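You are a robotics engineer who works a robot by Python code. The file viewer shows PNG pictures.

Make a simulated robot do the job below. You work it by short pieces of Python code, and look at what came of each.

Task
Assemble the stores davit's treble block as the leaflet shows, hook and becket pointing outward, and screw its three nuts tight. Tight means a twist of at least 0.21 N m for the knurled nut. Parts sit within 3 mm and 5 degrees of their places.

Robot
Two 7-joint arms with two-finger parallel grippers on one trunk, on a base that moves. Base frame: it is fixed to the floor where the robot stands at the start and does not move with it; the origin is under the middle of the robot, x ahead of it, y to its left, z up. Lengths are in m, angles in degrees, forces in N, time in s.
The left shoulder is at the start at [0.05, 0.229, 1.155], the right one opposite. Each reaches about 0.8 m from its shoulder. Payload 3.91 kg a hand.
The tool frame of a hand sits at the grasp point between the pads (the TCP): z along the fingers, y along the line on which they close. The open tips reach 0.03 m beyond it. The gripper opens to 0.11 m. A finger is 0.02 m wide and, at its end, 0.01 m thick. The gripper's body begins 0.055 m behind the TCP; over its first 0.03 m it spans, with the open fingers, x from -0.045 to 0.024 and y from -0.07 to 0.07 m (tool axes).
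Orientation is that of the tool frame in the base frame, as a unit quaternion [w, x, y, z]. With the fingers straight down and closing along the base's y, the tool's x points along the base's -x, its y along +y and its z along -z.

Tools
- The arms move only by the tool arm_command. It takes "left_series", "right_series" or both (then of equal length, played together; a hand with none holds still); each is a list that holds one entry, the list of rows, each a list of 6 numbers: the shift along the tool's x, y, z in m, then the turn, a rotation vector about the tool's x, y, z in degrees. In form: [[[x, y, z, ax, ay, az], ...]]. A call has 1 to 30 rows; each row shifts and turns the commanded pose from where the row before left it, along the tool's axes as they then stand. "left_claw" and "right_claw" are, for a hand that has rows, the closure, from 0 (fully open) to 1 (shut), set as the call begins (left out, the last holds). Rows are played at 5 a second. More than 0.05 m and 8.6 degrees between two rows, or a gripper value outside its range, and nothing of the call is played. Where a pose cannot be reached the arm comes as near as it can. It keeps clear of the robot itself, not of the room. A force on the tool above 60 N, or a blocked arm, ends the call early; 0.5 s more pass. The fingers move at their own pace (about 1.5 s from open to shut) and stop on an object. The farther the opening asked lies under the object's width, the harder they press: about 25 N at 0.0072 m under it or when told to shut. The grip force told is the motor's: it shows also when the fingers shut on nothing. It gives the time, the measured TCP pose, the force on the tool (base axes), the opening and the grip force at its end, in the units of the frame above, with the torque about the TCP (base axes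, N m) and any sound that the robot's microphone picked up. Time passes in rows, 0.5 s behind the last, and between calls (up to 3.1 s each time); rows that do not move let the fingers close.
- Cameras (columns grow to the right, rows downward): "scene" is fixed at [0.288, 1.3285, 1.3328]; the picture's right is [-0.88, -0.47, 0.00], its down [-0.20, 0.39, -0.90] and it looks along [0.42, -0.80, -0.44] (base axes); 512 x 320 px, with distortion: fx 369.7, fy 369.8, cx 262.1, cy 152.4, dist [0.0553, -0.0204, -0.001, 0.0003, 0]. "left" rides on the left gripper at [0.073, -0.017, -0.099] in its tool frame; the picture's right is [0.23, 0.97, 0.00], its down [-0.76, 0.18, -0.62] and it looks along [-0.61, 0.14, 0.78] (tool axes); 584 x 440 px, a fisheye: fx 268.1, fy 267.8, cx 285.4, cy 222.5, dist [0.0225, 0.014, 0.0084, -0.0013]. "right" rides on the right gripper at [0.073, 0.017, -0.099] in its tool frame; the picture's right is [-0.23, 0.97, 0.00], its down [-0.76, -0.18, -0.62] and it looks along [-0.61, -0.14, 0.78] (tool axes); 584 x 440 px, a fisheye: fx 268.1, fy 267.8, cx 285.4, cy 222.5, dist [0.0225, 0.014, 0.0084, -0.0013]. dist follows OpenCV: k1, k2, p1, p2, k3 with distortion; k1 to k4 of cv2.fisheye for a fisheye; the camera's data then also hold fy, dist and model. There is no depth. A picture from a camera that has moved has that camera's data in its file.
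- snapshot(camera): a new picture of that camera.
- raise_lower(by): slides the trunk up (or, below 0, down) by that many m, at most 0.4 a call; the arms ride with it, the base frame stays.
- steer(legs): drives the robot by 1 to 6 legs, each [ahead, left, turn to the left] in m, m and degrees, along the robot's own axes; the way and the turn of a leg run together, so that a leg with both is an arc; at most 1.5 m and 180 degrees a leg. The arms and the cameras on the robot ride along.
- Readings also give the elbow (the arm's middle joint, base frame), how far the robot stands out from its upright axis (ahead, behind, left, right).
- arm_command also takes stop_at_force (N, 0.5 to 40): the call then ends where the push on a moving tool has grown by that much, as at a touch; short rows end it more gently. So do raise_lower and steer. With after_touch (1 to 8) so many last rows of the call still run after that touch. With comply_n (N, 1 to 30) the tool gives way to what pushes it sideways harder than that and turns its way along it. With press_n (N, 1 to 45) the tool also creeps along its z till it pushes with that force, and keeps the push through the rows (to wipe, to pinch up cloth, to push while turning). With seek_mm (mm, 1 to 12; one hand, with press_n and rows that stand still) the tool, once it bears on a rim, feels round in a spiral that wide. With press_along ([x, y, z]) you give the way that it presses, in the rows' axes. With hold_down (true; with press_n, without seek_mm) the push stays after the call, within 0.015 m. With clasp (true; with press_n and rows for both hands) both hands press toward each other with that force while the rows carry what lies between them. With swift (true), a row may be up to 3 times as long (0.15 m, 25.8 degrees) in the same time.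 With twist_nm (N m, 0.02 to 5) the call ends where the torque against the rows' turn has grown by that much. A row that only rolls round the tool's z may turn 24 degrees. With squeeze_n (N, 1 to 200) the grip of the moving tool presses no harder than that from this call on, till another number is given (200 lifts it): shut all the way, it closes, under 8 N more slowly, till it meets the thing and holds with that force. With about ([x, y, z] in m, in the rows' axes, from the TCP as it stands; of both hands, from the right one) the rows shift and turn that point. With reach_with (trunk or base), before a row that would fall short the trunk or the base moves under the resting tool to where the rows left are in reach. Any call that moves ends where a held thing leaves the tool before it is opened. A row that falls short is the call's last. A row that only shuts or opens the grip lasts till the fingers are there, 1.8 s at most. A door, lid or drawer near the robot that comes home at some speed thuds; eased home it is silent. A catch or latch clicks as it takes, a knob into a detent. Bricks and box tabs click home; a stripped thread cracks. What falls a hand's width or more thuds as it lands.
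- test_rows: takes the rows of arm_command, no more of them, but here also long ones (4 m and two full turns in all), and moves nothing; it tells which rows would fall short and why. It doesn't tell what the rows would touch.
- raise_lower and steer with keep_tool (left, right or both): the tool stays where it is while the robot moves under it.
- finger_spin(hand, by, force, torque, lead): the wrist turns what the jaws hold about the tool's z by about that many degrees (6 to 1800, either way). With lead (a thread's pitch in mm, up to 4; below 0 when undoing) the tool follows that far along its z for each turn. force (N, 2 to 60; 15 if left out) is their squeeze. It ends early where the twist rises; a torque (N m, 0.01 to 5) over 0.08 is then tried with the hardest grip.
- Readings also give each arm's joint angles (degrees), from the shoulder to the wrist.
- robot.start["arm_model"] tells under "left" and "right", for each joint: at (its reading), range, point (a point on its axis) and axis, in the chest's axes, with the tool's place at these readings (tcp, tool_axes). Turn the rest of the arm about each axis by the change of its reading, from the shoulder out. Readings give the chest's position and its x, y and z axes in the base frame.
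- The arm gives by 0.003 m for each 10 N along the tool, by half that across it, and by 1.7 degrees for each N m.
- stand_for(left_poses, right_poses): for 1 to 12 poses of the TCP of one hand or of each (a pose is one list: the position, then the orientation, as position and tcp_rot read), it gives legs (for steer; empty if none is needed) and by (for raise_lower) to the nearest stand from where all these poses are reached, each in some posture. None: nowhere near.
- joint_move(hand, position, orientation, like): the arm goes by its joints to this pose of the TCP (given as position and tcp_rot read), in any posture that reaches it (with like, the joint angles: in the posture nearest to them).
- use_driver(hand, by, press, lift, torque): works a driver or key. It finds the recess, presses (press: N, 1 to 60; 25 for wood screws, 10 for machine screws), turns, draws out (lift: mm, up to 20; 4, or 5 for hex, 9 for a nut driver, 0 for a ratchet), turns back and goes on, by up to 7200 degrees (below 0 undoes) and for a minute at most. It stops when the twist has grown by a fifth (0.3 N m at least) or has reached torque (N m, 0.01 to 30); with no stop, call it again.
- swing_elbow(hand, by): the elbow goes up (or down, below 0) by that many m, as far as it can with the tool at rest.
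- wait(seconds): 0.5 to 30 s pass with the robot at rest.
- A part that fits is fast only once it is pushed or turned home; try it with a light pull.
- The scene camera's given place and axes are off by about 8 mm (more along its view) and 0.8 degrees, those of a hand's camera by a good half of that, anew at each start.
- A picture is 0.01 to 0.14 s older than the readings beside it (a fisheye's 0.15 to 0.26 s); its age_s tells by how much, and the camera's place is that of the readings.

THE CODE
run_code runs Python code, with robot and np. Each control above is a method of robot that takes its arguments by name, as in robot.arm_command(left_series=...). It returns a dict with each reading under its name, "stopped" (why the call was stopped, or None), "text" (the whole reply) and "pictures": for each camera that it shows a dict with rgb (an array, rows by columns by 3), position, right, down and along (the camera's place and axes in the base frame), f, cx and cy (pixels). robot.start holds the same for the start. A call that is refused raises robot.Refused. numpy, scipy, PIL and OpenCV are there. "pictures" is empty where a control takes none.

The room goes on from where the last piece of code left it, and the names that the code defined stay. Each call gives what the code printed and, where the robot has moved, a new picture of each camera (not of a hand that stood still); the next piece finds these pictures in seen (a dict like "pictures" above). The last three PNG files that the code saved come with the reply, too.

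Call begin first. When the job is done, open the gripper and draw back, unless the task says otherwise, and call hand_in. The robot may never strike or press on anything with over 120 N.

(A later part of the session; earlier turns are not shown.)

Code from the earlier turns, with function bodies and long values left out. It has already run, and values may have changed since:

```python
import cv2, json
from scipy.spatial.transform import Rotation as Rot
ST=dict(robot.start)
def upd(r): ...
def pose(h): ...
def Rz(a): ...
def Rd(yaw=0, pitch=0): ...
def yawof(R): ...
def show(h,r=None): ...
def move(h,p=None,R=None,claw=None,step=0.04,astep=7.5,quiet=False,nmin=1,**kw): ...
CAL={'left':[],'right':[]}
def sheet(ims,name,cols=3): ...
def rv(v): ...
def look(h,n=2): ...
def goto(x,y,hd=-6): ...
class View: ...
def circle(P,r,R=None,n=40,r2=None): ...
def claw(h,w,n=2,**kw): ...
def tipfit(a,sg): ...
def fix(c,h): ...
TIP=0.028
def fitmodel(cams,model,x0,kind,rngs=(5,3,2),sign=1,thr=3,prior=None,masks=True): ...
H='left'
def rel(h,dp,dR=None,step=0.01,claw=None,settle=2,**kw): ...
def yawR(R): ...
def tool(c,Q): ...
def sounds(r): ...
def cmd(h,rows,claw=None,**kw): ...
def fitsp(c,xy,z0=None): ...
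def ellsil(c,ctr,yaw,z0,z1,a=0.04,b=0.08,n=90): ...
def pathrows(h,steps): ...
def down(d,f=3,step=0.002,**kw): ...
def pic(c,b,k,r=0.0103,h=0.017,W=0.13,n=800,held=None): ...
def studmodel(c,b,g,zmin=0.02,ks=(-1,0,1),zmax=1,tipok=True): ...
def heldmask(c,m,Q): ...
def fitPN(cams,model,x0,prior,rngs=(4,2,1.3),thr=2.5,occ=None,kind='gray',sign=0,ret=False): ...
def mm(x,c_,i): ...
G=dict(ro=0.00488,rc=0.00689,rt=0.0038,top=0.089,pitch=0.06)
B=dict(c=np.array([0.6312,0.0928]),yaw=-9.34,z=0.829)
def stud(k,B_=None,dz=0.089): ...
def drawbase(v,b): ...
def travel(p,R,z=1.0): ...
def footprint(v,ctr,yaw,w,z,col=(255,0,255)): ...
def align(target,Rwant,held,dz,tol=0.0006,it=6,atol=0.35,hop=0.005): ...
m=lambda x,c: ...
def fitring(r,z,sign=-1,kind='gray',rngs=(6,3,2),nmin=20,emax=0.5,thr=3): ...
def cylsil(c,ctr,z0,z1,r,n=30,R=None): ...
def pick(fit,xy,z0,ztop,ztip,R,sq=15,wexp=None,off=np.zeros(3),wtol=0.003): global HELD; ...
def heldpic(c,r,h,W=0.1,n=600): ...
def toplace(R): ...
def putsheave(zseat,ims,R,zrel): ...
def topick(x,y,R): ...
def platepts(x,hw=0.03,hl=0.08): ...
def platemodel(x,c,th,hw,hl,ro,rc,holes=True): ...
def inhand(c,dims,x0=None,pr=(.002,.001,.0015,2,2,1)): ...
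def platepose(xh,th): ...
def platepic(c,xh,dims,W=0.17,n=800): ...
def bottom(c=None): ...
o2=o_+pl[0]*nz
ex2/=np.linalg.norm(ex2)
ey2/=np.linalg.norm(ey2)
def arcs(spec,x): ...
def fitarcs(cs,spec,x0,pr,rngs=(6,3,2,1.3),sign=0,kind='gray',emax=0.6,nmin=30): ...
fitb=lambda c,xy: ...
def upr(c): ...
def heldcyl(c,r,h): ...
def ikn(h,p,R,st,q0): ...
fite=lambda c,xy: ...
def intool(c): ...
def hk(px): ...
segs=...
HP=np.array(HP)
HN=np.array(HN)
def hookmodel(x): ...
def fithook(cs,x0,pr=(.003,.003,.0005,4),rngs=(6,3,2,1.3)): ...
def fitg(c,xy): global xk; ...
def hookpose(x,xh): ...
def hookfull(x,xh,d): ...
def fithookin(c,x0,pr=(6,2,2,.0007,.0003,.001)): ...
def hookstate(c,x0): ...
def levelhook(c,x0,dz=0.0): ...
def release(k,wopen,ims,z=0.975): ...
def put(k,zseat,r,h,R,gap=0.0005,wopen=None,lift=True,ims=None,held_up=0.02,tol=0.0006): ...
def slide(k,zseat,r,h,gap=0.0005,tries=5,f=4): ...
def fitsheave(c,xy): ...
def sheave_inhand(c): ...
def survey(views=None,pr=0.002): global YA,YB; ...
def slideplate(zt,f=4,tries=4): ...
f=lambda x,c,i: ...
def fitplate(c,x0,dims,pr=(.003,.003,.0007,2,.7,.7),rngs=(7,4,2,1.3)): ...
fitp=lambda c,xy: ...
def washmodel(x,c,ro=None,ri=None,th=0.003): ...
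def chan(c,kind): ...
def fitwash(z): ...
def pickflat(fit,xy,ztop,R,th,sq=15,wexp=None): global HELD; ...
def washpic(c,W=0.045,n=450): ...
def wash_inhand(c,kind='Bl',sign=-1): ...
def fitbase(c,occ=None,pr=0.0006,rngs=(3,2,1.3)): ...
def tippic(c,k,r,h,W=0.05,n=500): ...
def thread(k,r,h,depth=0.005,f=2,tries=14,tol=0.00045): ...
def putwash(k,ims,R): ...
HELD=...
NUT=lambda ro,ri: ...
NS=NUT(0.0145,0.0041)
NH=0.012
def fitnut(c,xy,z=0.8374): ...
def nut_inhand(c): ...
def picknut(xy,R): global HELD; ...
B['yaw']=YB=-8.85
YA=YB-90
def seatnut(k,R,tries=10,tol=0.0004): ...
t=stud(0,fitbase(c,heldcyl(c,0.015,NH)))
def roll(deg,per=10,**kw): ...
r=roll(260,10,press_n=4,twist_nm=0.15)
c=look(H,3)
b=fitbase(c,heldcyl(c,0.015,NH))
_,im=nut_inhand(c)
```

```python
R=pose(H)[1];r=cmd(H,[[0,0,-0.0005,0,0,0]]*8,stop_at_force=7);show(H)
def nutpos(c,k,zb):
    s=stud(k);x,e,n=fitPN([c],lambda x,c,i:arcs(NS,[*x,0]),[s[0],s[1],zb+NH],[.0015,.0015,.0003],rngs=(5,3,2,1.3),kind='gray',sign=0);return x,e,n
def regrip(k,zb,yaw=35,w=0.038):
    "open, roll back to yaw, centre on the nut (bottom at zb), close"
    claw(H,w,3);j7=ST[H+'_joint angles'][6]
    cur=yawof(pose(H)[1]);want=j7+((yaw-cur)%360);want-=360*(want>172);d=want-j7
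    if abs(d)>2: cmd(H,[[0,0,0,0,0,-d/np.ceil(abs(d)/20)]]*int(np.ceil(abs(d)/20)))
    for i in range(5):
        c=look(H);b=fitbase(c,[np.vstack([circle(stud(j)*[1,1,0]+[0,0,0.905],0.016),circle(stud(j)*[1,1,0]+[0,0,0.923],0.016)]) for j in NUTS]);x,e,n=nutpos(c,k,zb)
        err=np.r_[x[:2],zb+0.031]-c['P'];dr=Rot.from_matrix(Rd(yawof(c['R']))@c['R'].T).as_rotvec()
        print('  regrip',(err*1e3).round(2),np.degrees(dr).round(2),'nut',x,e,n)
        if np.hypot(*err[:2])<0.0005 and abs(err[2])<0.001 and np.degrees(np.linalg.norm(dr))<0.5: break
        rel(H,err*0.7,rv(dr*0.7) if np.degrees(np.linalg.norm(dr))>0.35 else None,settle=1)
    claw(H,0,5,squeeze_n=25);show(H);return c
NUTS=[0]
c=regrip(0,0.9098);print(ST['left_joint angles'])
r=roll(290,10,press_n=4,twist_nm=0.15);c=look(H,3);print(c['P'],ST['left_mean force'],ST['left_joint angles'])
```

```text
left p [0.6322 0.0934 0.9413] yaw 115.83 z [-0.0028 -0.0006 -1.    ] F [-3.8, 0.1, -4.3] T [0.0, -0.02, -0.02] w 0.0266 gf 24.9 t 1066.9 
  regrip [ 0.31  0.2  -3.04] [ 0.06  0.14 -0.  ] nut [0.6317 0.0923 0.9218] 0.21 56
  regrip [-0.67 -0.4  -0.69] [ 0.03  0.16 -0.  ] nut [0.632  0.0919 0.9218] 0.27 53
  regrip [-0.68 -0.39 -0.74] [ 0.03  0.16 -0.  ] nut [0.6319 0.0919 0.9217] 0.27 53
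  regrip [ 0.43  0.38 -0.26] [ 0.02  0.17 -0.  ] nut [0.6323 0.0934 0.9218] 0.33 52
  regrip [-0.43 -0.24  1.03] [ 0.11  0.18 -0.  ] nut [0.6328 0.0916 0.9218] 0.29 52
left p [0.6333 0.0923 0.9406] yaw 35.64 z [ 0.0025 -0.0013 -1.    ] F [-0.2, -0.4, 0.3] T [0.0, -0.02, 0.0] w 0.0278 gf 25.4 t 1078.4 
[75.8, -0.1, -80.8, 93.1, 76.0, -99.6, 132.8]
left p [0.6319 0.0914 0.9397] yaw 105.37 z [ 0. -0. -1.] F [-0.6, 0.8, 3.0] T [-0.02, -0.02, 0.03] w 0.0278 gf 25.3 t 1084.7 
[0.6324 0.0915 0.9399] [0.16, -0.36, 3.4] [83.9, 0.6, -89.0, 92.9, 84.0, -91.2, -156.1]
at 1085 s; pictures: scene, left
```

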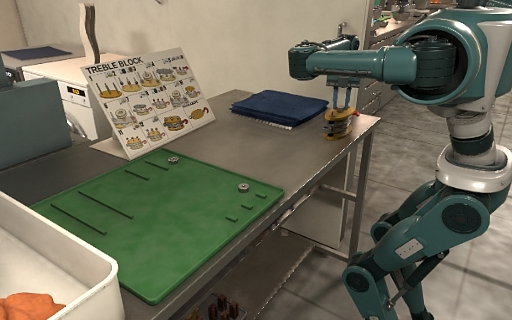

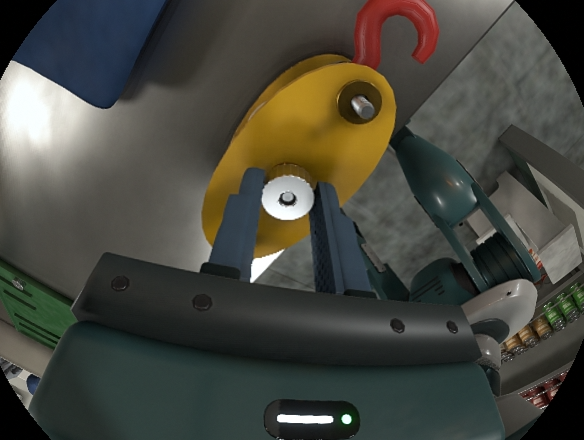

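```python
def regrip(k,zb,yaw=35,w=0.038,verbose=False):
    claw(H,w,3);j7=ST[H+'_joint angles'][6]
    cur=yawof(pose(H)[1]);want=j7+((yaw-cur)%360);want-=360*(want>172);d=want-j7
    if abs(d)>2: cmd(H,[[0,0,0,0,0,-d/np.ceil(abs(d)/20)]]*int(np.ceil(abs(d)/20)))
    for i in range(4):
        c=look(H);x,e,n=nutpos(c,k,zb);assert n>25 and e<0.7,(x,e,n)
        err=np.r_[x[:2],zb+0.031]-c['P'];dr=Rot.from_matrix(Rd(yawof(c['R']))@c['R'].T).as_rotvec()
        if (np.hypot(*err[:2])<0.0007 and abs(err[2])<0.0012 and np.degrees(np.linalg.norm(dr))<0.5) or i==3: break
        rel(H,err*0.65,rv(dr*0.7) if np.degrees(np.linalg.norm(dr))>0.35 else None,settle=1)
    print('  regrip',(err*1e3).round(2),'nut',x,e,n)
    claw(H,0,5,squeeze_n=25);return c
def rundown(k,zb,n=8,tw=0.12,yaw=35):
    for i in range(n):
        c=regrip(k,zb,yaw);y0=ST[H+'_joint angles'][6];deg=min(290,y0+160)
        r=roll(deg,10,press_n=3,twist_nm=tw);t=y0-ST[H+'_joint angles'][6];zb-=0.00125*t/360;print('  turned %.0f, nut bottom ~%.4f'%(t,zb))
        if r['stopped']: break
        assert zb>0.899
    return zb
ZB={0:rundown(0,0.9088,n=4)}
c=look(H,3);print(fitbase(c,heldcyl(c,0.015,NH)),ST['left_mean force'],ST['left_ft_torque'])
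```

```text
regrip [ 0.45  0.47 -0.57] nut [0.6325 0.0921 0.9208] 0.36 49
left p [0.6331 0.0931 0.9391] yaw 104.95 z [-0.0028 -0.0004 -1.    ] F [-3.9, 2.1, 3.8] T [0.06, -0.07, 0.03] w 0.0275 gf 24.4 t 1100.1 
  turned 288, nut bottom ~0.9078
  regrip [ 0.11 -0.23  1.03] nut [0.6319 0.0914 0.9198] 0.32 53
left p [0.6321 0.092  0.9369] yaw 105.11 z [-0.0008 -0.0044 -1.    ] F [-2.3, -0.6, 2.6] T [0.12, -0.13, 0.06] w 0.0271 gf 24.9 t 1113.4 
  turned 288, nut bottom ~0.9068
  regrip [-0.24 -0.12  0.99] nut [0.632  0.0928 0.9188] 0.27 56
left p [0.632  0.093  0.9368] yaw 104.79 z [-0.0016  0.0012 -1.    ] F [-1.2, 2.0, 4.0] T [-0.02, -0.01, 0.03] w 0.0273 gf 25.1 t 1127.3 
  turned 288, nut bottom ~0.9058
  regrip [-0.12 -0.05  0.92] nut [0.6326 0.0924 0.9177] 0.4 54
left p [0.631  0.0933 0.9355] yaw 104.95 z [-0.0004  0.0028 -1.    ] F [-2.4, -1.6, 3.4] T [0.06, 0.01, 0.01] w 0.0271 gf 25.1 t 1141.5 
  turned 288, nut bottom ~0.9048
{'c': array([0.6326, 0.0924]), 'yaw': np.float64(-8.83), 'z': np.float64(0.8292986743154853), 'e': 0.1, 'n': 20} [-2.27, -1.37, 2.54] [0.03, -0.01, 0.01]
at 1142 s; pictures: scene, left
```

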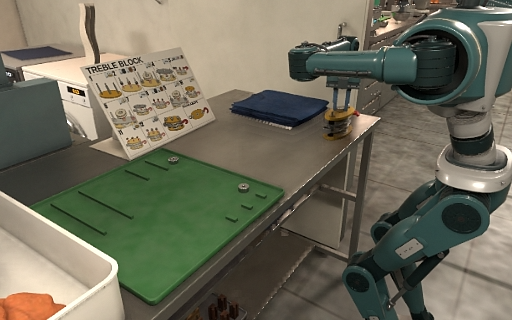

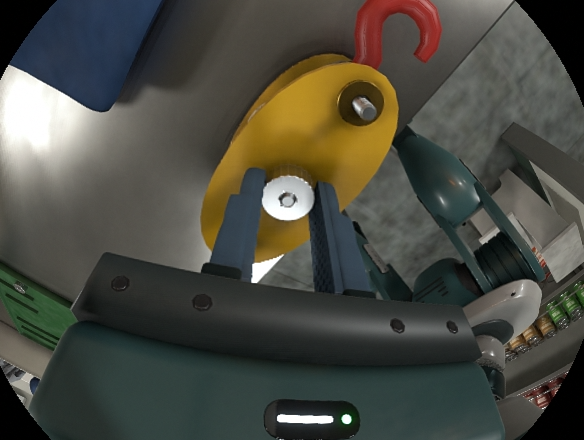

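```python
def snug(k,zb,tw=0.10,n=3,yaw=35):
    for i in range(n):
        c=regrip(k,zb,yaw)
        for j in range(2):
            y0=ST[H+'_joint angles'][6];deg=min(140,y0+160)
            r=roll(deg,5,press_n=3,twist_nm=tw);t=y0-ST[H+'_joint angles'][6];zb-=0.00125*t/360;print('  turned %.0f, nut bottom ~%.4f'%(t,zb))
            if r['stopped']: return zb,True
    return zb,False
ZB[0],ok=snug(0,ZB[0],n=2);c=look(H,3);print(ok,fitbase(c,heldcyl(c,0.015,NH),pr=0.002,rngs=(6,3,2)),ST['left_mean force'],ST['left_ft_torque'])
```

```text
regrip [0.51 0.12 0.31] nut [0.6327 0.0929 0.9168] 0.3 55
!! stopped in row 8 (left hand): the torque grew by the amount asked; the commanded pose is now the measured one
left p [0.6326 0.0926 0.9358] yaw -2.29 z [ 0.  0. -1.] F [0.5, -1.5, -1.3] T [-0.01, 0.02, -0.09] w 0.0269 gf 25.0 t 1154.8 STOP:stopped in row 8 (left hand): the torque grew by the amount asked; the commanded pose is now the measured one
  turned 37, nut bottom ~0.9047
True {'c': array([0.6328, 0.0928]), 'yaw': np.float64(-8.93), 'z': np.float64(0.8296209652148647), 'e': 0.35, 'n': 61} [0.29, 0.0, 0.38] [-0.02, 0.01, -0.03]
at 1155 s; pictures: scene, left
```

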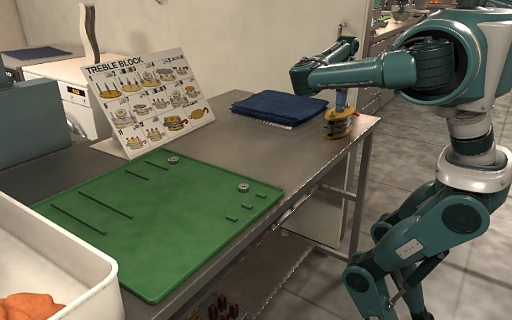

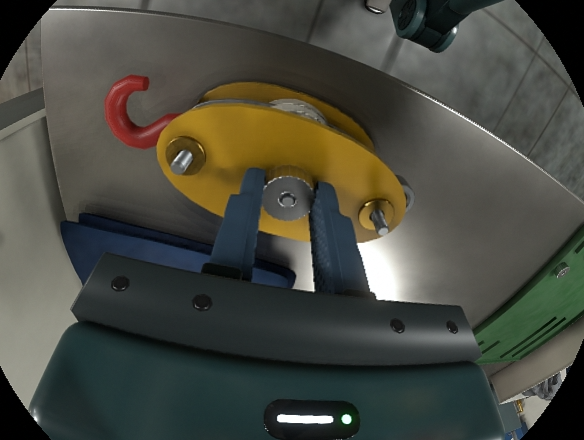

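```python
def twist(n=4):
    T=[]
    for i in range(n): cmd(H,[[0]*6]);T.append(ST[H+'_ft_torque'][2])
    return float(np.mean(T))
def creep(target,step=4,nmax=12,n=4):
    y0=ST[H+'_joint angles'][6];log=[]
    for i in range(nmax):
        cmd(H,[[0,0,0.00125*step/360,0,0,step]]+[[0]*6]);T=twist(n);log.append((round(y0-ST[H+'_joint angles'][6],1),round(T,3)))
        if T>=target: break
    print('  (deg,Nm)',log,'F',ST[H+'_wrist_force']);return T
print('zero',twist(6));T=creep(0.12,4,8);c=look(H);print(fitbase(c,heldcyl(c,0.015,NH),pr=0.002,rngs=(6,3,2)))
```

```text
zero -0.041666666666666664
  (deg,Nm) [(3.6, 0.055), (7.5, 0.03), (11.7, 0.052), (15.9, 0.058), (19.8, 0.045), (23.8, 0.062), (27.6, 0.065), (31.6, 0.033)] F [-0.1, -0.6, 0.3]
{'c': array([0.6323, 0.0925]), 'yaw': np.float64(-8.84), 'z': np.float64(0.8296330337415803), 'e': 0.32, 'n': 57}
at 1172 s; pictures: scene, left
```

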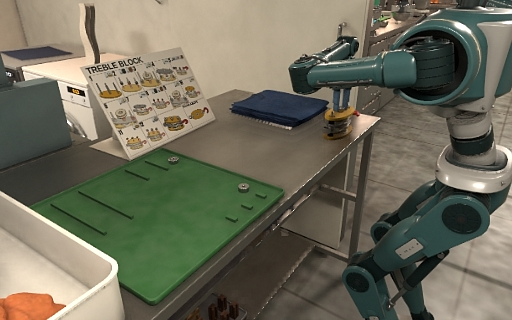

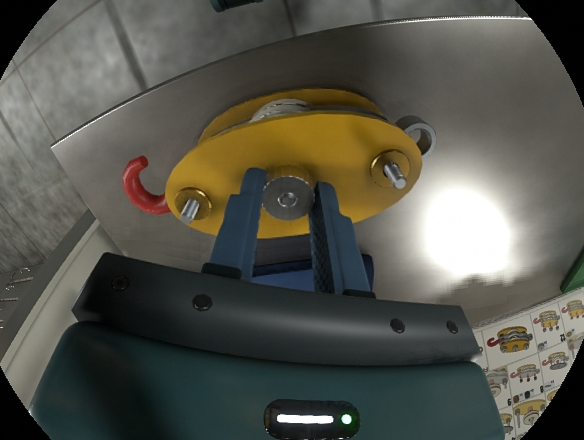

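```python
r=roll(120,4,press_n=3,twist_nm=0.12);print(ST['left_joint angles'][6])
if not r['stopped']: ZB[0],ok=snug(0,0.9042,tw=0.17,n=1)
c=look(H,3);print(fitbase(c,heldcyl(c,0.015,NH),pr=0.002,rngs=(6,3,2)),ST['left_mean force'],twist(),c['P'],ST['left_joint angles'][6])
```

```text
!! stopped in row 3 (left hand): the torque grew by the amount asked; the commanded pose is now the measured one
left p [0.6323 0.0925 0.935 ] yaw -37.81 z [-0.0025 -0.0012 -1.    ] F [0.5, 0.1, -0.4] T [0.01, 0.01, -0.14] w 0.0269 gf 25.3 t 1172.8 STOP:stopped in row 3 (left hand): the torque grew by the amount asked; the commanded pose is now the measured one
59.2
{'c': array([0.6323, 0.0924]), 'yaw': np.float64(-8.86), 'z': np.float64(0.8291164168622683), 'e': 0.2, 'n': 53} [0.16, -0.3, 0.13] -0.045000000000000005 [0.6324 0.0923 0.9346] 59.5
at 1175 s; pictures: scene, left
```

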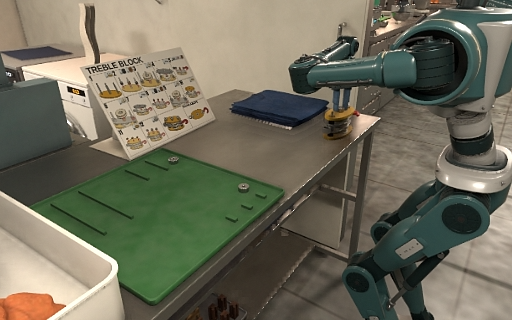

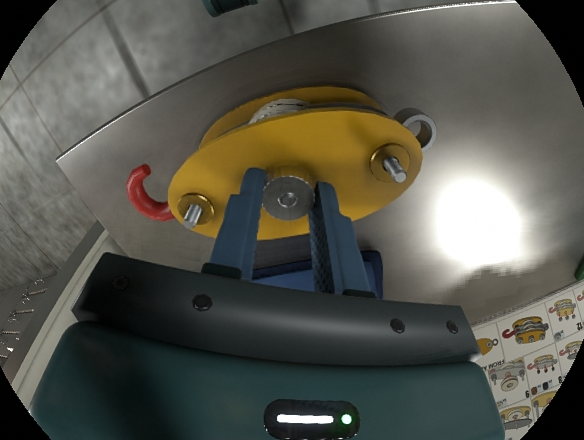

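```python
T=creep(0.13,8,14,n=3);c=look(H);print(fitbase(c,heldcyl(c,0.015,NH),pr=0.002,rngs=(6,3,2)),c['P'],ST['left_joint angles'][6])
```

```text
(deg,Nm) [(7.9, 0.083), (15.9, 0.087), (23.7, 0.093), (31.6, 0.11), (39.6, 0.117), (47.4, 0.1), (55.5, 0.123), (63.2, 0.137)] F [-0.3, 0.3, -0.3]
{'c': array([0.6325, 0.0911]), 'yaw': np.float64(-9.05), 'z': np.float64(0.8294014372740962), 'e': 0.29, 'n': 40} [0.6323 0.0916 0.9348] -3.7
at 1187 s; pictures: scene, left
```

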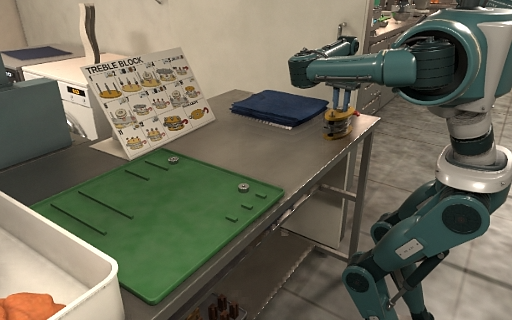

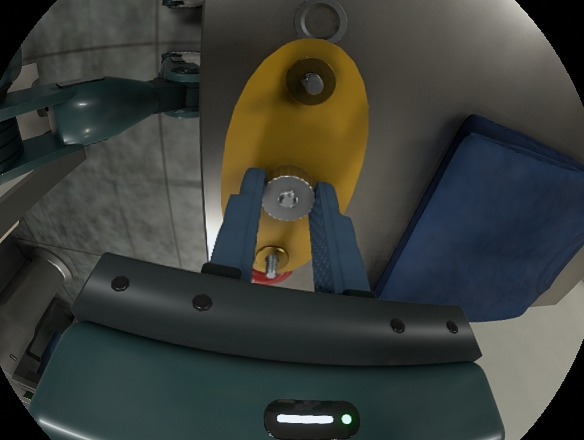

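```python
claw(H,0.040,4);rel(H,[0,0,0.05],step=0.01);claw(H,0.11,1)
def ends():
    out=[];ims=[]
    ch=travel(np.r_[(stud(-1.9)+Rz(YB)@[0.075,0,0])[:2],0.99],Rd(YB));cb_=travel(np.r_[(stud(1.5)+Rz(YB)@[0.075,0,0])[:2],0.99],Rd(YB))
    HK=np.linalg.norm(HP[:,:2],axis=1)>0.028
    f=lambda x,c,i:(HP[HK]@platepts(x).T+x[:3],HN[HK]@platepts(x).T)
    x,e,n=fitPN([ch],f,[*stud(-1)[:2],0.8705,YA,0,0],(.0005,.0005,.001,4,2,1),rngs=(6,3,2,1.3),sign=1,kind='red');print('hook',x,e,n,'off axis %.1f'%(x[3]-YA))
    ims.append(View(ch,stud(-1.5,None,0.035),0.14,600,up=[1,0,0],gamma=0.7).dots(f(x,0,0)[0],(255,255,0)).line(np.array([stud(-1,None,0.033),stud(-2.5,None,0.033)]),(0,255,255)).im)
    RING=[(0.0313,0,0,0.0145,-120,120,30,1),(0.0313,0,-0.0015,0.0087,-130,130,24,-1)]
    x,e,n=fitPN([cb_],lambda x,c,i:arcs(RING,x),[*stud(1)[:2],0.8695,YB+90],(.0004,.0004,.001,5),rngs=(6,3,2,1.3));print('becket',x,e,n,'off axis %.1f'%(x[3]-YB-90))
    ims.append(View(cb_,stud(1.2,None,0.04),0.10,600,up=[1,0,0],gamma=0.7).dots(arcs(RING,x)[0],(255,255,0)).line(np.array([stud(1,None,0.0405),stud(2,None,0.0405)]),(0,255,255)).im)
    return ims
B['c']=np.array([0.6323,0.0922]);sheet(ends(),'a.png')
```

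```text
Traceback (most recent call last):
  File "code114", line 14, in <module>
    B['c']=np.array([0.6323,0.0922]);sheet(ends(),'a.png')
                                           ~~~~^^
  File "code114", line 5, in ends
    ch=travel(np.r_[(stud(-1.9)+Rz(YB)@[0.075,0,0])[:2],0.99],Rd(YB));cb_=travel(np.r_[(stud(1.5)+Rz(YB)@[0.075,0,0])[:2],0.99],Rd(YB))
  File "code37", line 17, in travel
    tx=test(H,[p[0],p[1],zz],R);assert 'every row' in tx,tx
                                       ^^^^^^^^^^^^^^^^^
AssertionError: left hand would fall short: row 5 (row 5: joint 2 at its end (1 is at the shoulder); short by 0.013 m and 8.0 degrees; no clear posture reaches the last pose from here; it does with the base 0.1 m ahead and 0.0 to the left; it does with the tool turned by [-15.0, 2.0, 0.0] degrees about the base axes; with reach_with the robot looks for a place from which the rows are in reach)
at 1191 s; pictures: scene, left
```

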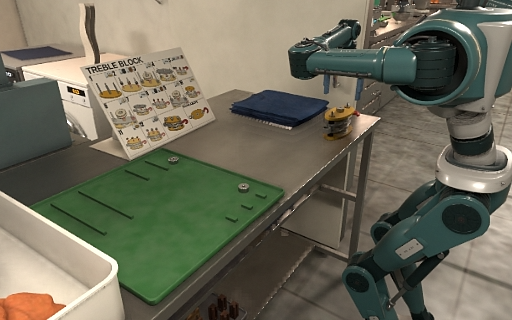

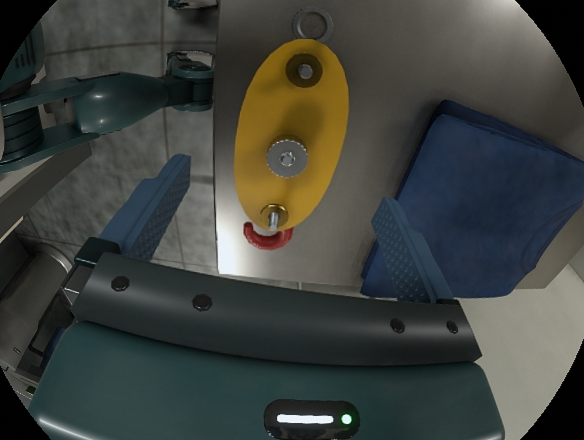

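```python
move(H,[0.63,0.2,1.0],Rd(YB));goto(0.275,0.12)
sheet(ends(),'a.png')
```

```text
left p [0.6291 0.1989 0.9995] yaw -8.83 z [ 0.002  -0.0002 -1.    ] F [0.2, 0.1, 0.1] T [-0.03, 0.0, 0.03] w 0.1096 gf 0.0 t 1194.0 
base [0.2747, 0.1177, -6.3] None
hook [   0.6236    0.0334    0.8707 -100.9139    0.0425    0.0116] 0.29 90 off axis -2.1
becket [ 0.6416  0.1515  0.8698 76.3691] 0.27 50 off axis -4.8
at 1202 s; pictures: scene, right, left, a.png
```

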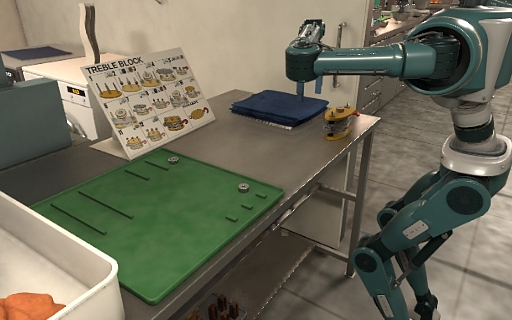

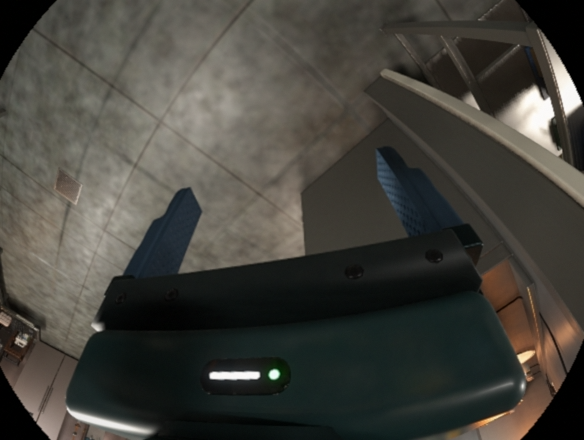

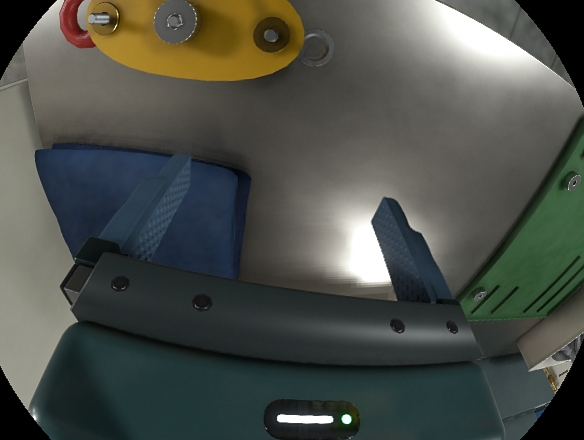

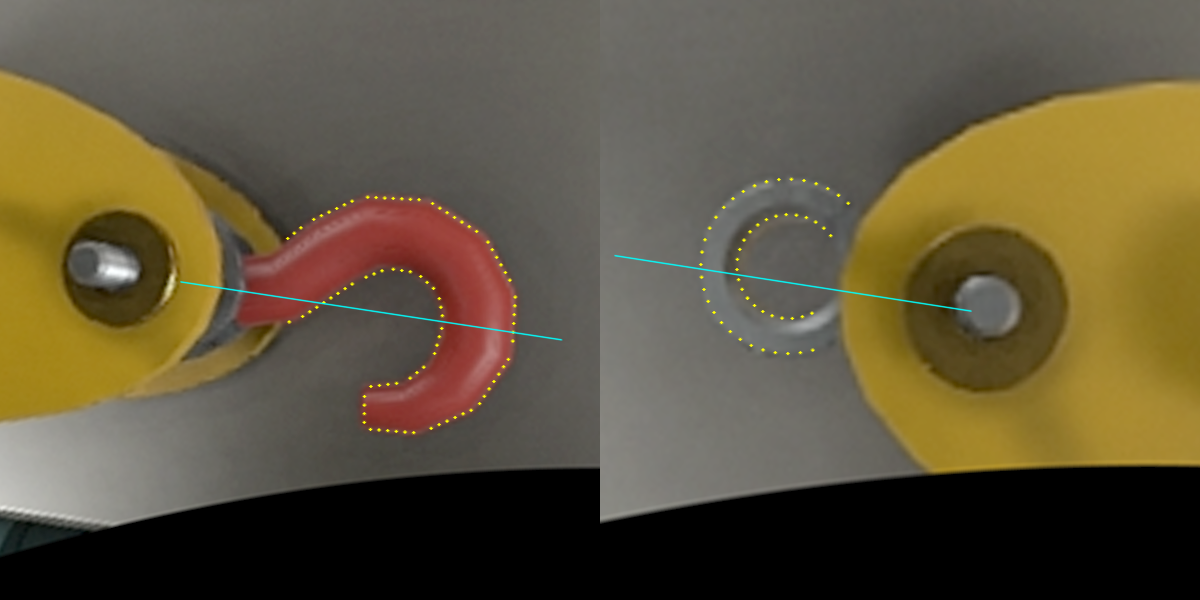

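```python
RING=[(0.0313,0,0,0.0145,-110,110,30,1),(0.0313,0,-0.0015,0.0087,-120,120,24,-1)]
def blockmodel(c,x):
    "x: centre xy, yaw, z. Bottom-independent features: free stud tips and nut tops"
    b=dict(c=x[:2],yaw=x[2],z=x[3]);Ps=[];Ns=[]
    ks=[k for k in(-1,0,1) if k not in NUTS]
    if ks: P,N=studmodel(c,b,G,0.077,ks);Ps.append(P);Ns.append(N)
    for k in NUTS: P,N=arcs(NS[:1],[*stud(k,b,ZB[k]+NH-0.829),0]);Ps.append(P);Ns.append(N)
    return np.vstack(Ps),np.vstack(Ns)
def fitblock(c,pr=0.0015):
    x,e,n=fitPN([c],lambda x,c,i:blockmodel(c,x),[*B['c'],B['yaw'],0.829],[pr,pr,0.3*pr/0.0015,0.0005],rngs=(5,3,2,1.3));return dict(c=x[:2],yaw=x[2],z=x[3],e=e,n=n)
ZB[0]=0.9043
def becket(c):
    b=fitblock(c);x,e,n=fitPN([c],lambda x,c,i:arcs(RING,x),[*stud(1,b)[:2],b['z']+0.0405,b['yaw']+88],(.0002,.0002,.0007,5),rngs=(6,3,2,1.3))
    print(b['c'],'%.2f'%b['yaw'],b['e'],b['n'],'becket',x,e,n,'off %.1f'%(x[3]-b['yaw']-90))
    return View(c,stud(1.1,None,0.05),0.10,500,up=[1,0,0],gamma=0.6).dots(arcs(RING,x)[0],(255,255,0)).dots(blockmodel(c,[*b['c'],b['yaw'],b['z']])[0],(0,255,0)).im
ims=[]
for dp,yw in[([0,0.05,0.975],YA),([0,0.09,0.975],YA),([0.03,0.10,0.975],YB-40)]:
    c=travel([*(B['c']+(Rz(YB)@[dp[0],dp[1],0])[:2]),dp[2]],Rd(yw));ims.append(becket(c))
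sheet(ims,'a.png')
```

```text
[0.6321 0.0917] -9.05 0.21 79 becket [ 0.6416  0.1512  0.8694 79.0561] 0.28 47 off -1.9
[0.6322 0.0914] -8.68 0.32 60 becket [ 0.6413  0.1509  0.869  78.1479] 0.5 40 off -3.2
[0.633  0.0919] -8.88 0.15 29 becket [ 0.6423  0.1513  0.8694 78.6652] 0.48 37 off -2.5
at 1211 s; pictures: scene, left, a.png
```

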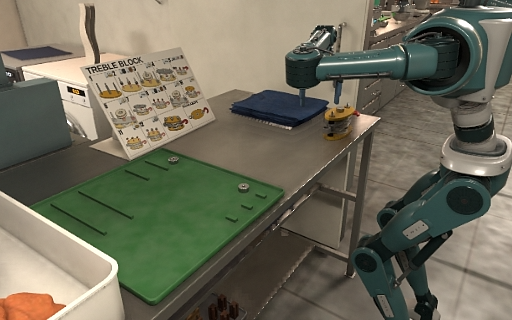

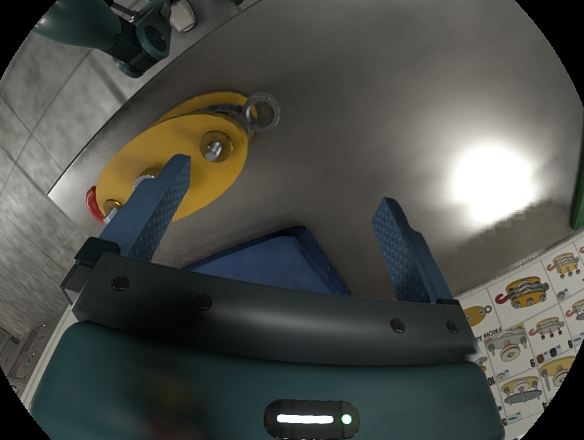

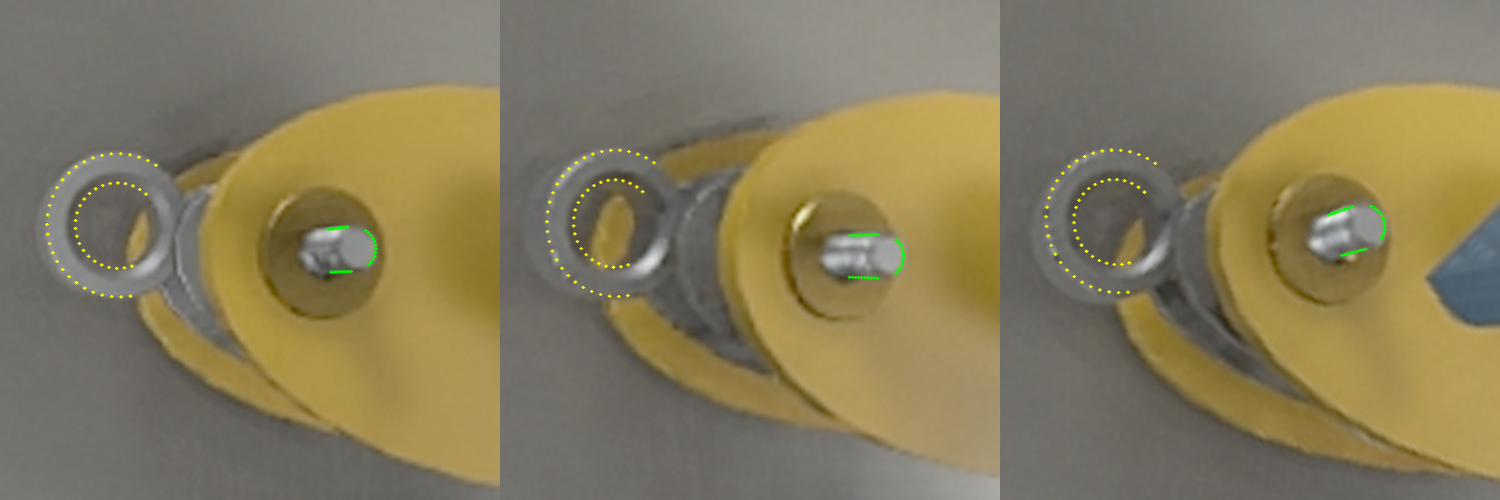

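```python
claw(H,0.042,1)
def ringgoal(c): b=fitblock(c);return stud(1+0.0335/0.06,b,0.0405)
c=travel(stud(1+0.0335/0.06,None,0.0405)+[0,0,0.075],Rd(YA))
c,t=align(ringgoal,Rd(YA),np.array([0,0,TIP]),0.038,tol=0.0008,it=3)
r=down(0.05,3,0.003);assert not r['stopped']
c=look(H);ims=[becket(c)];g=ringgoal(c);print('tool to goal',tool(c,g)*1e3)
claw(H,0,7,squeeze_n=12);show(H);c=look(H,3);print(ST['left_mean force'],'tool to goal',tool(c,ringgoal(c))*1e3);ims.append(becket(c));sheet(ims,'a.png')
```

```text
err mm [ -0.2  -0.1 -10.7] deg [-0.06  0.09  0.07]
  err mm [ 0.1 -0.2 -0.1] deg [-0.02  0.12  0.08]
left p [0.6463 0.1846 0.8866] yaw -98.92 z [ 0.0015  0.0013 -1.    ] F [-0.5, 0.0, 0.5] T [-0.02, 0.01, 0.01] w 0.0422 gf 0.1 t 1220.5 
[0.6323 0.0922] -8.85 nan 0 becket [ 0.6415  0.1515  0.8697 78.7728] 0.31 38 off -2.4
tool to goal [-0.1627  0.9708 16.8108]
left p [0.6465 0.1843 0.8863] yaw -98.76 z [ 0.0056 -0.0004 -1.    ] F [3.1, -0.6, -0.2] T [0.0, 0.0, 0.03] w 0.0284 gf 12.3 t 1223.4 
[2.76, -1.15, 0.04] tool to goal [-0.2637  1.0132 16.2749]
[0.6323 0.0922] -8.85 nan 0 becket [ 0.6415  0.1514  0.8703 82.7402] 0.24 31 off 1.6
at 1224 s; pictures: scene, left, a.png
```

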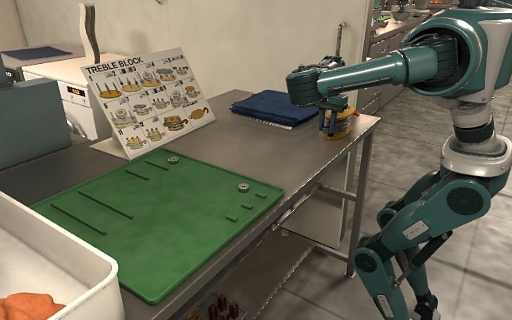

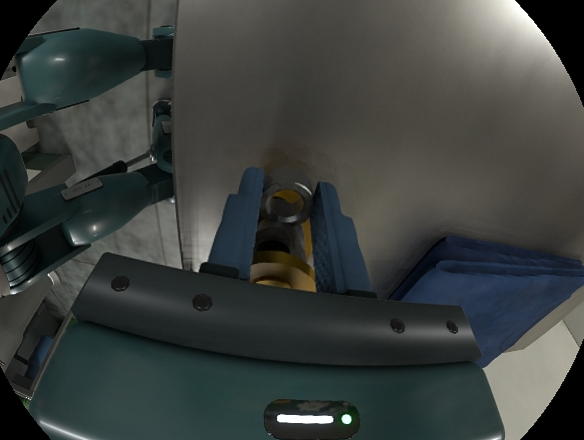

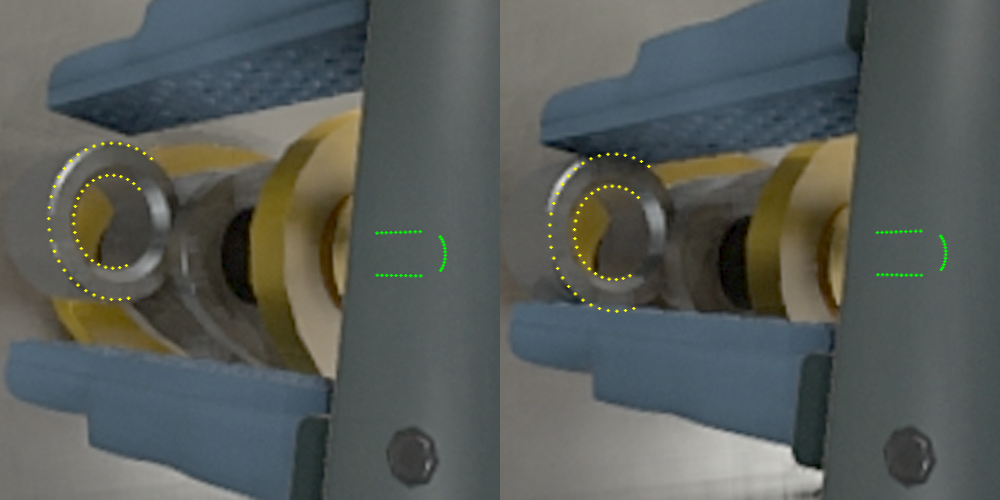

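```python
claw(H,0.042,4);rel(H,[0,0,0.09],step=0.015);claw(H,0.11,1);ims=[]
for dp,yw in[([0,0.05,0.975],YA),([0,0.07,0.985],YA),([0.0,0.06,0.975],YB-60)]:
    c=travel([*(B['c']+(Rz(YB)@[dp[0],dp[1],0])[:2]),dp[2]],Rd(yw));ims.append(becket(c))
HK=np.linalg.norm(HP[:,:2],axis=1)>0.032
def hookcheck(c):
    b=fitblock(c);f=lambda x,c,i:(HP[HK]@platepts(x).T+x[:3],HN[HK]@platepts(x).T)
    x,e,n=fitPN([c],f,[*stud(-1,b)[:2],b['z']+0.0415,b['yaw']-91,0,0],(.0003,.0003,.0007,4,1,.7),rngs=(6,3,2,1.3),sign=1,kind='red');print(b['c'],'%.2f'%b['yaw'],b['e'],b['n'],'hook',x,e,n,'off %.1f'%(x[3]-b['yaw']+90))
    return View(c,stud(-1.2,None,0.05),0.16,500,up=[1,0,0],gamma=0.7).dots(f(x,0,0)[0],(255,255,0)).dots(blockmodel(c,[*b['c'],b['yaw'],b['z']])[0],(0,255,0)).im
for dp,yw in[([0.03,-0.06,0.985],YB),([0.01,-0.05,0.975],YB+50),([0.0,-0.05,0.975],YB+85)]:
    c=travel([*(B['c']+(Rz(YB)@[dp[0],dp[1],0])[:2]),dp[2]],Rd(yw));ims.append(hookcheck(c))
sheet([cv2.resize(i,(400,400)) for i in ims],'a.png')
```

```text
[0.632  0.0918] -8.71 0.23 67 becket [ 0.6411  0.1513  0.8694 80.0496] 0.31 44 off -1.2
[0.6327 0.092 ] -8.56 0.28 66 becket [ 0.6416  0.1515  0.8692 79.7909] 0.35 37 off -1.6
[0.6317 0.0921] -8.83 0.28 102 becket [ 0.6409  0.1515  0.8698 80.6035] 0.22 39 off -0.6
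[0.6327 0.0927] -8.50 0.34 93 hook [   0.6239    0.0336    0.8706 -101.0337    0.0385    0.1725] 0.21 86 off -2.5
[0.6325 0.0932] -8.71 0.32 97 hook [   0.6235    0.0338    0.8705 -100.8463   -0.5995   -0.0034] 0.22 86 off -2.1
!! left hand out of reach, approached as far as the arm can: row 1 (row 1: joint 6, 7 at its end (1 is at the shoulder); short by 0.005 m and 1.0 degrees)
[0.6325 0.0926] -8.78 0.29 78 hook [   0.6235    0.0334    0.8702 -101.2424    0.2152    0.0403] 0.28 86 off -2.5
at 1245 s; pictures: scene, left, a.png
```

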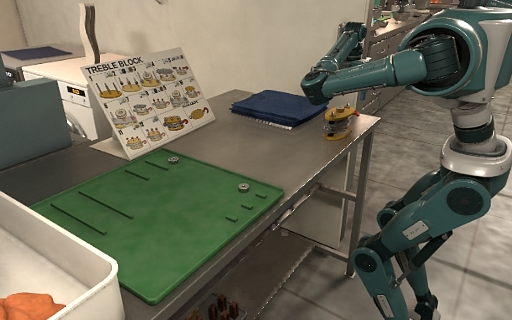

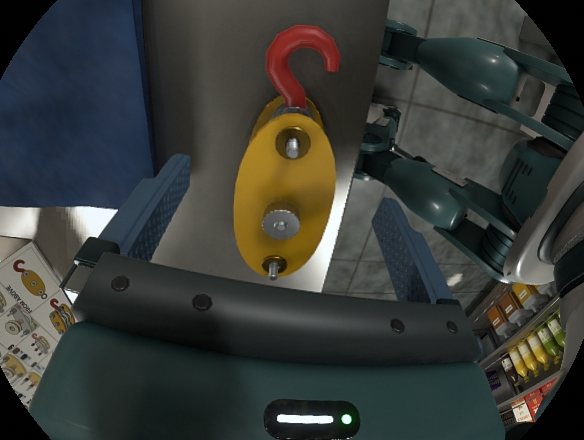

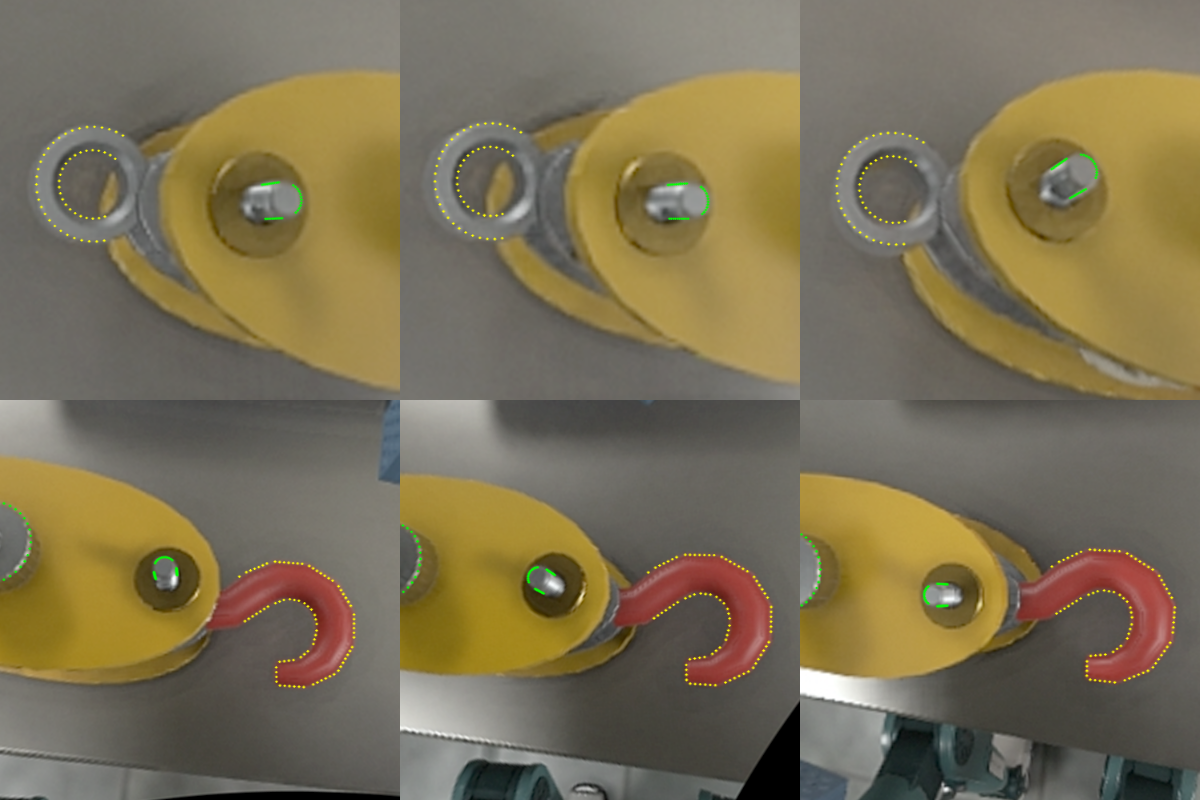

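```python
print(ST['left_joint angles'],ST['left_elbow'])
rel(H,[0,0,0.04]);p,R=pose(H);move(H,p,Rd(YB));print(ST['left_joint angles'],ST['left_elbow'])
if ST['left_elbow'][2]<1.15: r=upd(robot.swing_elbow(hand='left',by=float(1.2-ST['left_elbow'][2])));print(ST['left_joint angles'],ST['left_elbow'])
```

```text
[67.9, 5.5, -66.3, 105.0, 72.0, -115.0, 172.7] [0.6393, 0.3202, 1.043]
!! left hand out of reach, approached as far as the arm can: row 2 (row 2: joint 6, 7 at its end (1 is at the shoulder); short by 0.009 m and 0.0 degrees)
left p [0.6286 0.0441 0.9812] yaw -8.95 z [ 0.0048  0.0097 -0.9999] F [-0.5, -0.4, -0.6] T [-0.03, 0.0, 0.01] w 0.1103 gf 0.0 t 1248.4 
[84.1, 9.8, -81.8, 104.3, 86.0, -98.8, 91.0] [0.6571, 0.3392, 1.125]
[97.8, 10.4, -94.9, 104.2, 96.6, -84.9, 90.5] [0.6589, 0.3438, 1.1969]
at 1249 s; pictures: scene, left
```

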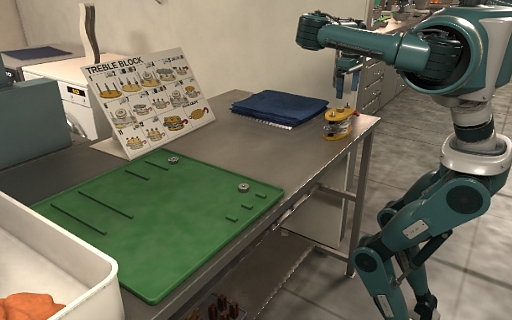

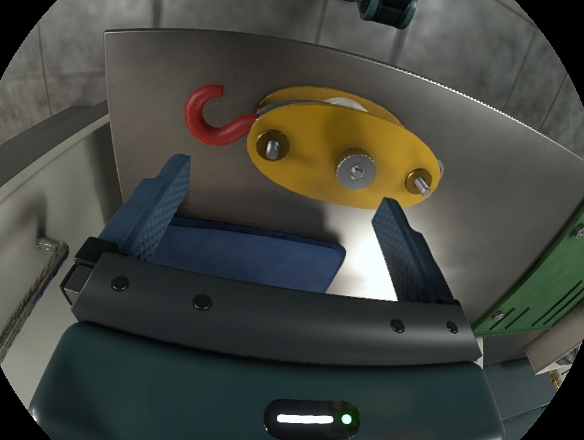

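```python
B['c']=np.array([0.6323,0.0923]);B['yaw']=YB=-8.72;YA=YB-90
V_=hk(segs[0]);mid=(V_[:,1].max()+V_[:,1].min())/2;print(V_[:,1].max(),V_[:,1].min(),mid)
def hookgoal(c): b=fitblock(c);return stud(-1,b,0.0415)+Rz(b['yaw']-90)@[0.053,mid,0]
claw(H,0.072,1);g=stud(-1,None,0.0415)+Rz(YA)@[0.053,mid,0]
c=travel(g+[0,0,0.085],Rd(YA))
c,t=align(lambda c:g,Rd(YA),np.array([0,0,TIP]),0.02,tol=0.0006,it=4)
r=down(0.0345,3,0.002);assert not r['stopped']
c=look(H);print('tool to goal',tool(c,g)*1e3);ims=[hookcheck(c)]
e=tool(c,g)[1]
if abs(e)>0.0006: rel(H,c['R']@[0,e*0.8,0]);c=look(H,0);print('tool to goal',tool(c,g)*1e3)
claw(H,0,7,squeeze_n=10);show(H);c=look(H,3);print(ST['left_mean force'],'tool to goal',tool(c,g)*1e3);ims.append(hookcheck(c))
claw(H,0.072,4);rel(H,[0,0,0.10],step=0.015);claw(H,0.11,1)
for dp,yw in[([0.01,-0.05,0.975],YB-20),([0.03,-0.06,0.985],YB),([0.01,-0.05,0.975],YB+45)]:
    c=travel([*(B['c']+(Rz(YB)@[dp[0],dp[1],0])[:2]),dp[2]],Rd(yw));im=hookcheck(c)
sheet([cv2.resize(i,(400,400)) for i in ims+[im]],'a.png')
```

```text
0.028868302285666107 -0.025937080589106775 0.0014656108482796661
  err mm [ -0.4   0.  -36.9] deg [ 0.14 -0.19 -0.12]
  err mm [-0.7  1.3  0.5] deg [ 0.01 -0.11 -0.09]
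  err mm [-0.3 -0.3 -0.4] deg [-0.01 -0.12 -0.09]
left p [ 0.618  -0.0185  0.885 ] yaw -98.76 z [-0.0028  0.0002 -1.    ] F [0.3, -0.4, 0.3] T [0.01, 0.01, 0.03] w 0.0717 gf 0.1 t 1262.4 
tool to goal [-0.6192 -0.6039 14.0667]
[0.6335 0.0918] -8.67 0.25 23 hook [   0.6244    0.0322    0.8707 -101.0033   -1.1053    0.037 ] 0.31 61 off -2.3
tool to goal [-0.0309 -0.042  15.0462]
left p [ 0.6151 -0.0199  0.8852] yaw -98.60 z [ 0.0013 -0.0015 -1.    ] F [-2.1, 1.9, -0.3] T [0.06, 0.14, 0.08] w 0.0551 gf 9.2 t 1266.2 
[-2.05, 0.56, 0.3] tool to goal [ 0.3689  1.7176 14.2573]
[0.6323 0.0914] -8.72 0.24 32 hook [   0.6232    0.032     0.8708 -100.0192   -0.7431   -0.1203] 0.3 49 off -1.3
[0.6315 0.0915] -8.39 0.35 91 hook [   0.6228    0.0322    0.8707 -100.4404   -0.3512    0.36  ] 0.33 74 off -2.1
[0.6326 0.0928] -8.23 0.3 98 hook [   0.6241    0.0336    0.8708 -100.676    -0.283     0.2838] 0.29 86 off -2.4
[0.6314 0.0927] -8.47 0.43 102 hook [   0.6227    0.0334    0.8705 -100.5405   -0.2022   -0.0087] 0.2 86 off -2.1
at 1280 s; pictures: scene, left, a.png
```

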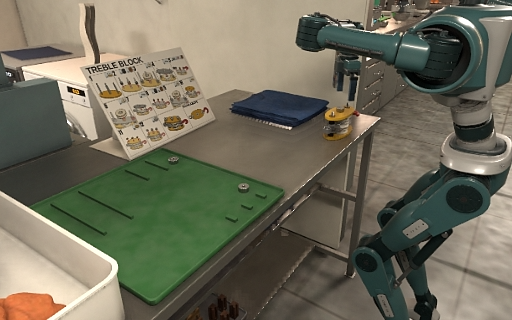

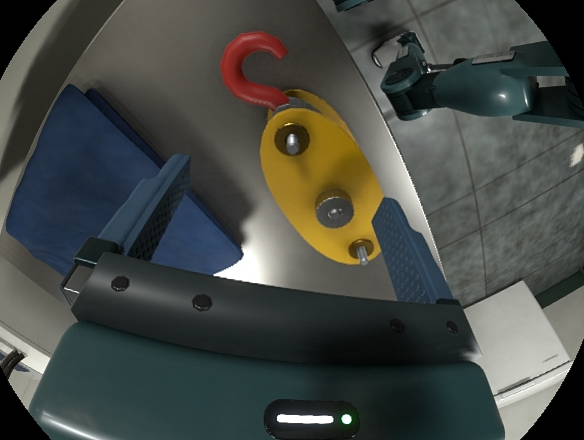

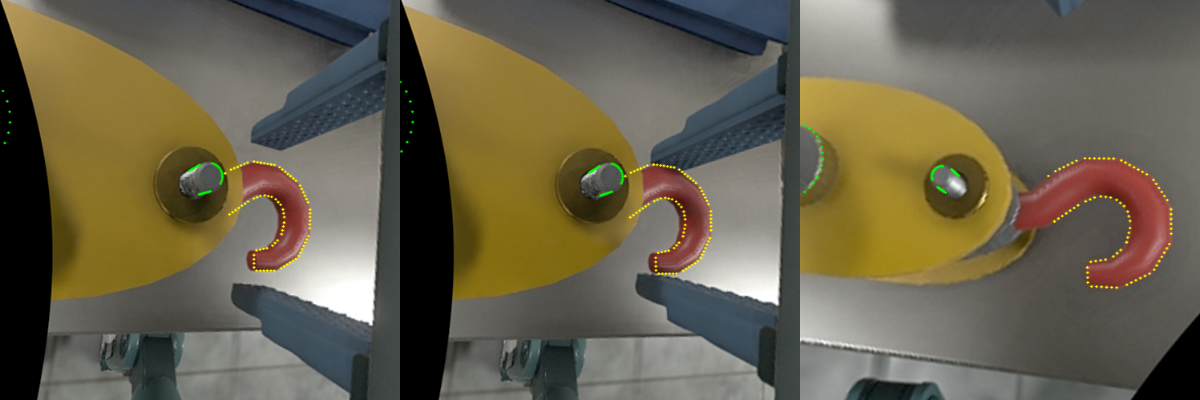

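```python
Lc=[fix(CAL['left'][k],'left') for k in(0,5,4)]
for c in Lc: c['w']=0.11
oL=o2+0.315*ex2+0.225*ey2
def L3(p): p=np.atleast_2d(p);return oL+p[:,:1]*ex2-p[:,1:2]*ey2
def L3n(n): return n[:,:1]*ex2-n[:,1:2]*ey2
for c in Lc:
    t_=np.arange(60)*2*np.pi/60
    def fe(x,c,i):
        R=Rz(x[2])[:2,:2];N=np.c_[np.cos(t_)/x[3],np.sin(t_)/x[4]];N/=np.linalg.norm(N,axis=1)[:,None]
        return L3(np.c_[x[3]*np.cos(t_),x[4]*np.sin(t_)]@R.T+x[:2]),L3n(N@R.T)
    xe_,e,n=fitPN([c],fe,[0.0627,-0.0408,1.5,0.035,0.0175],[.002,.002,2,.001,.001],rngs=(4,2,1.3),kind='gray',sign=-1)
    def fh(x,c,i):
        R=Rz(xe_[2]+x[0])[:2,:2];s=x[1];e0=xe_[:2]+Rz(xe_[2])[:2,:2]@[x[2],0]
        return L3((HP[HK][:,:2]*s+HN[HK][:,:2]*x[3])@R.T+e0),L3n(HN[HK][:,:2]@R.T)
    xh_,e2,n2=fitPN([c],fh,[0,0.437,0.0262,0.0003],[4,.02,.001,.0004],rngs=(4,2,1.3),kind='gray',sign=-1);print(xe_,e,n,'| hook in leaflet',xh_,e2,n2)
```

```text
[ 0.0625 -0.0405  1.752   0.036   0.018 ] 0.11 48 | hook in leaflet [-0.2731  0.441   0.0265  0.0003] 0.1 86
[ 0.0628 -0.0418  1.7404  0.0362  0.0178] 0.22 57 | hook in leaflet [-0.5244  0.4425  0.0265  0.0003] 0.1 86
[ 0.0629 -0.0405  1.6303  0.036   0.0179] 0.11 57 | hook in leaflet [-0.2755  0.4422  0.0264  0.0003] 0.09 86
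at 1280 s; pictures: none, as the robot has not moved
```

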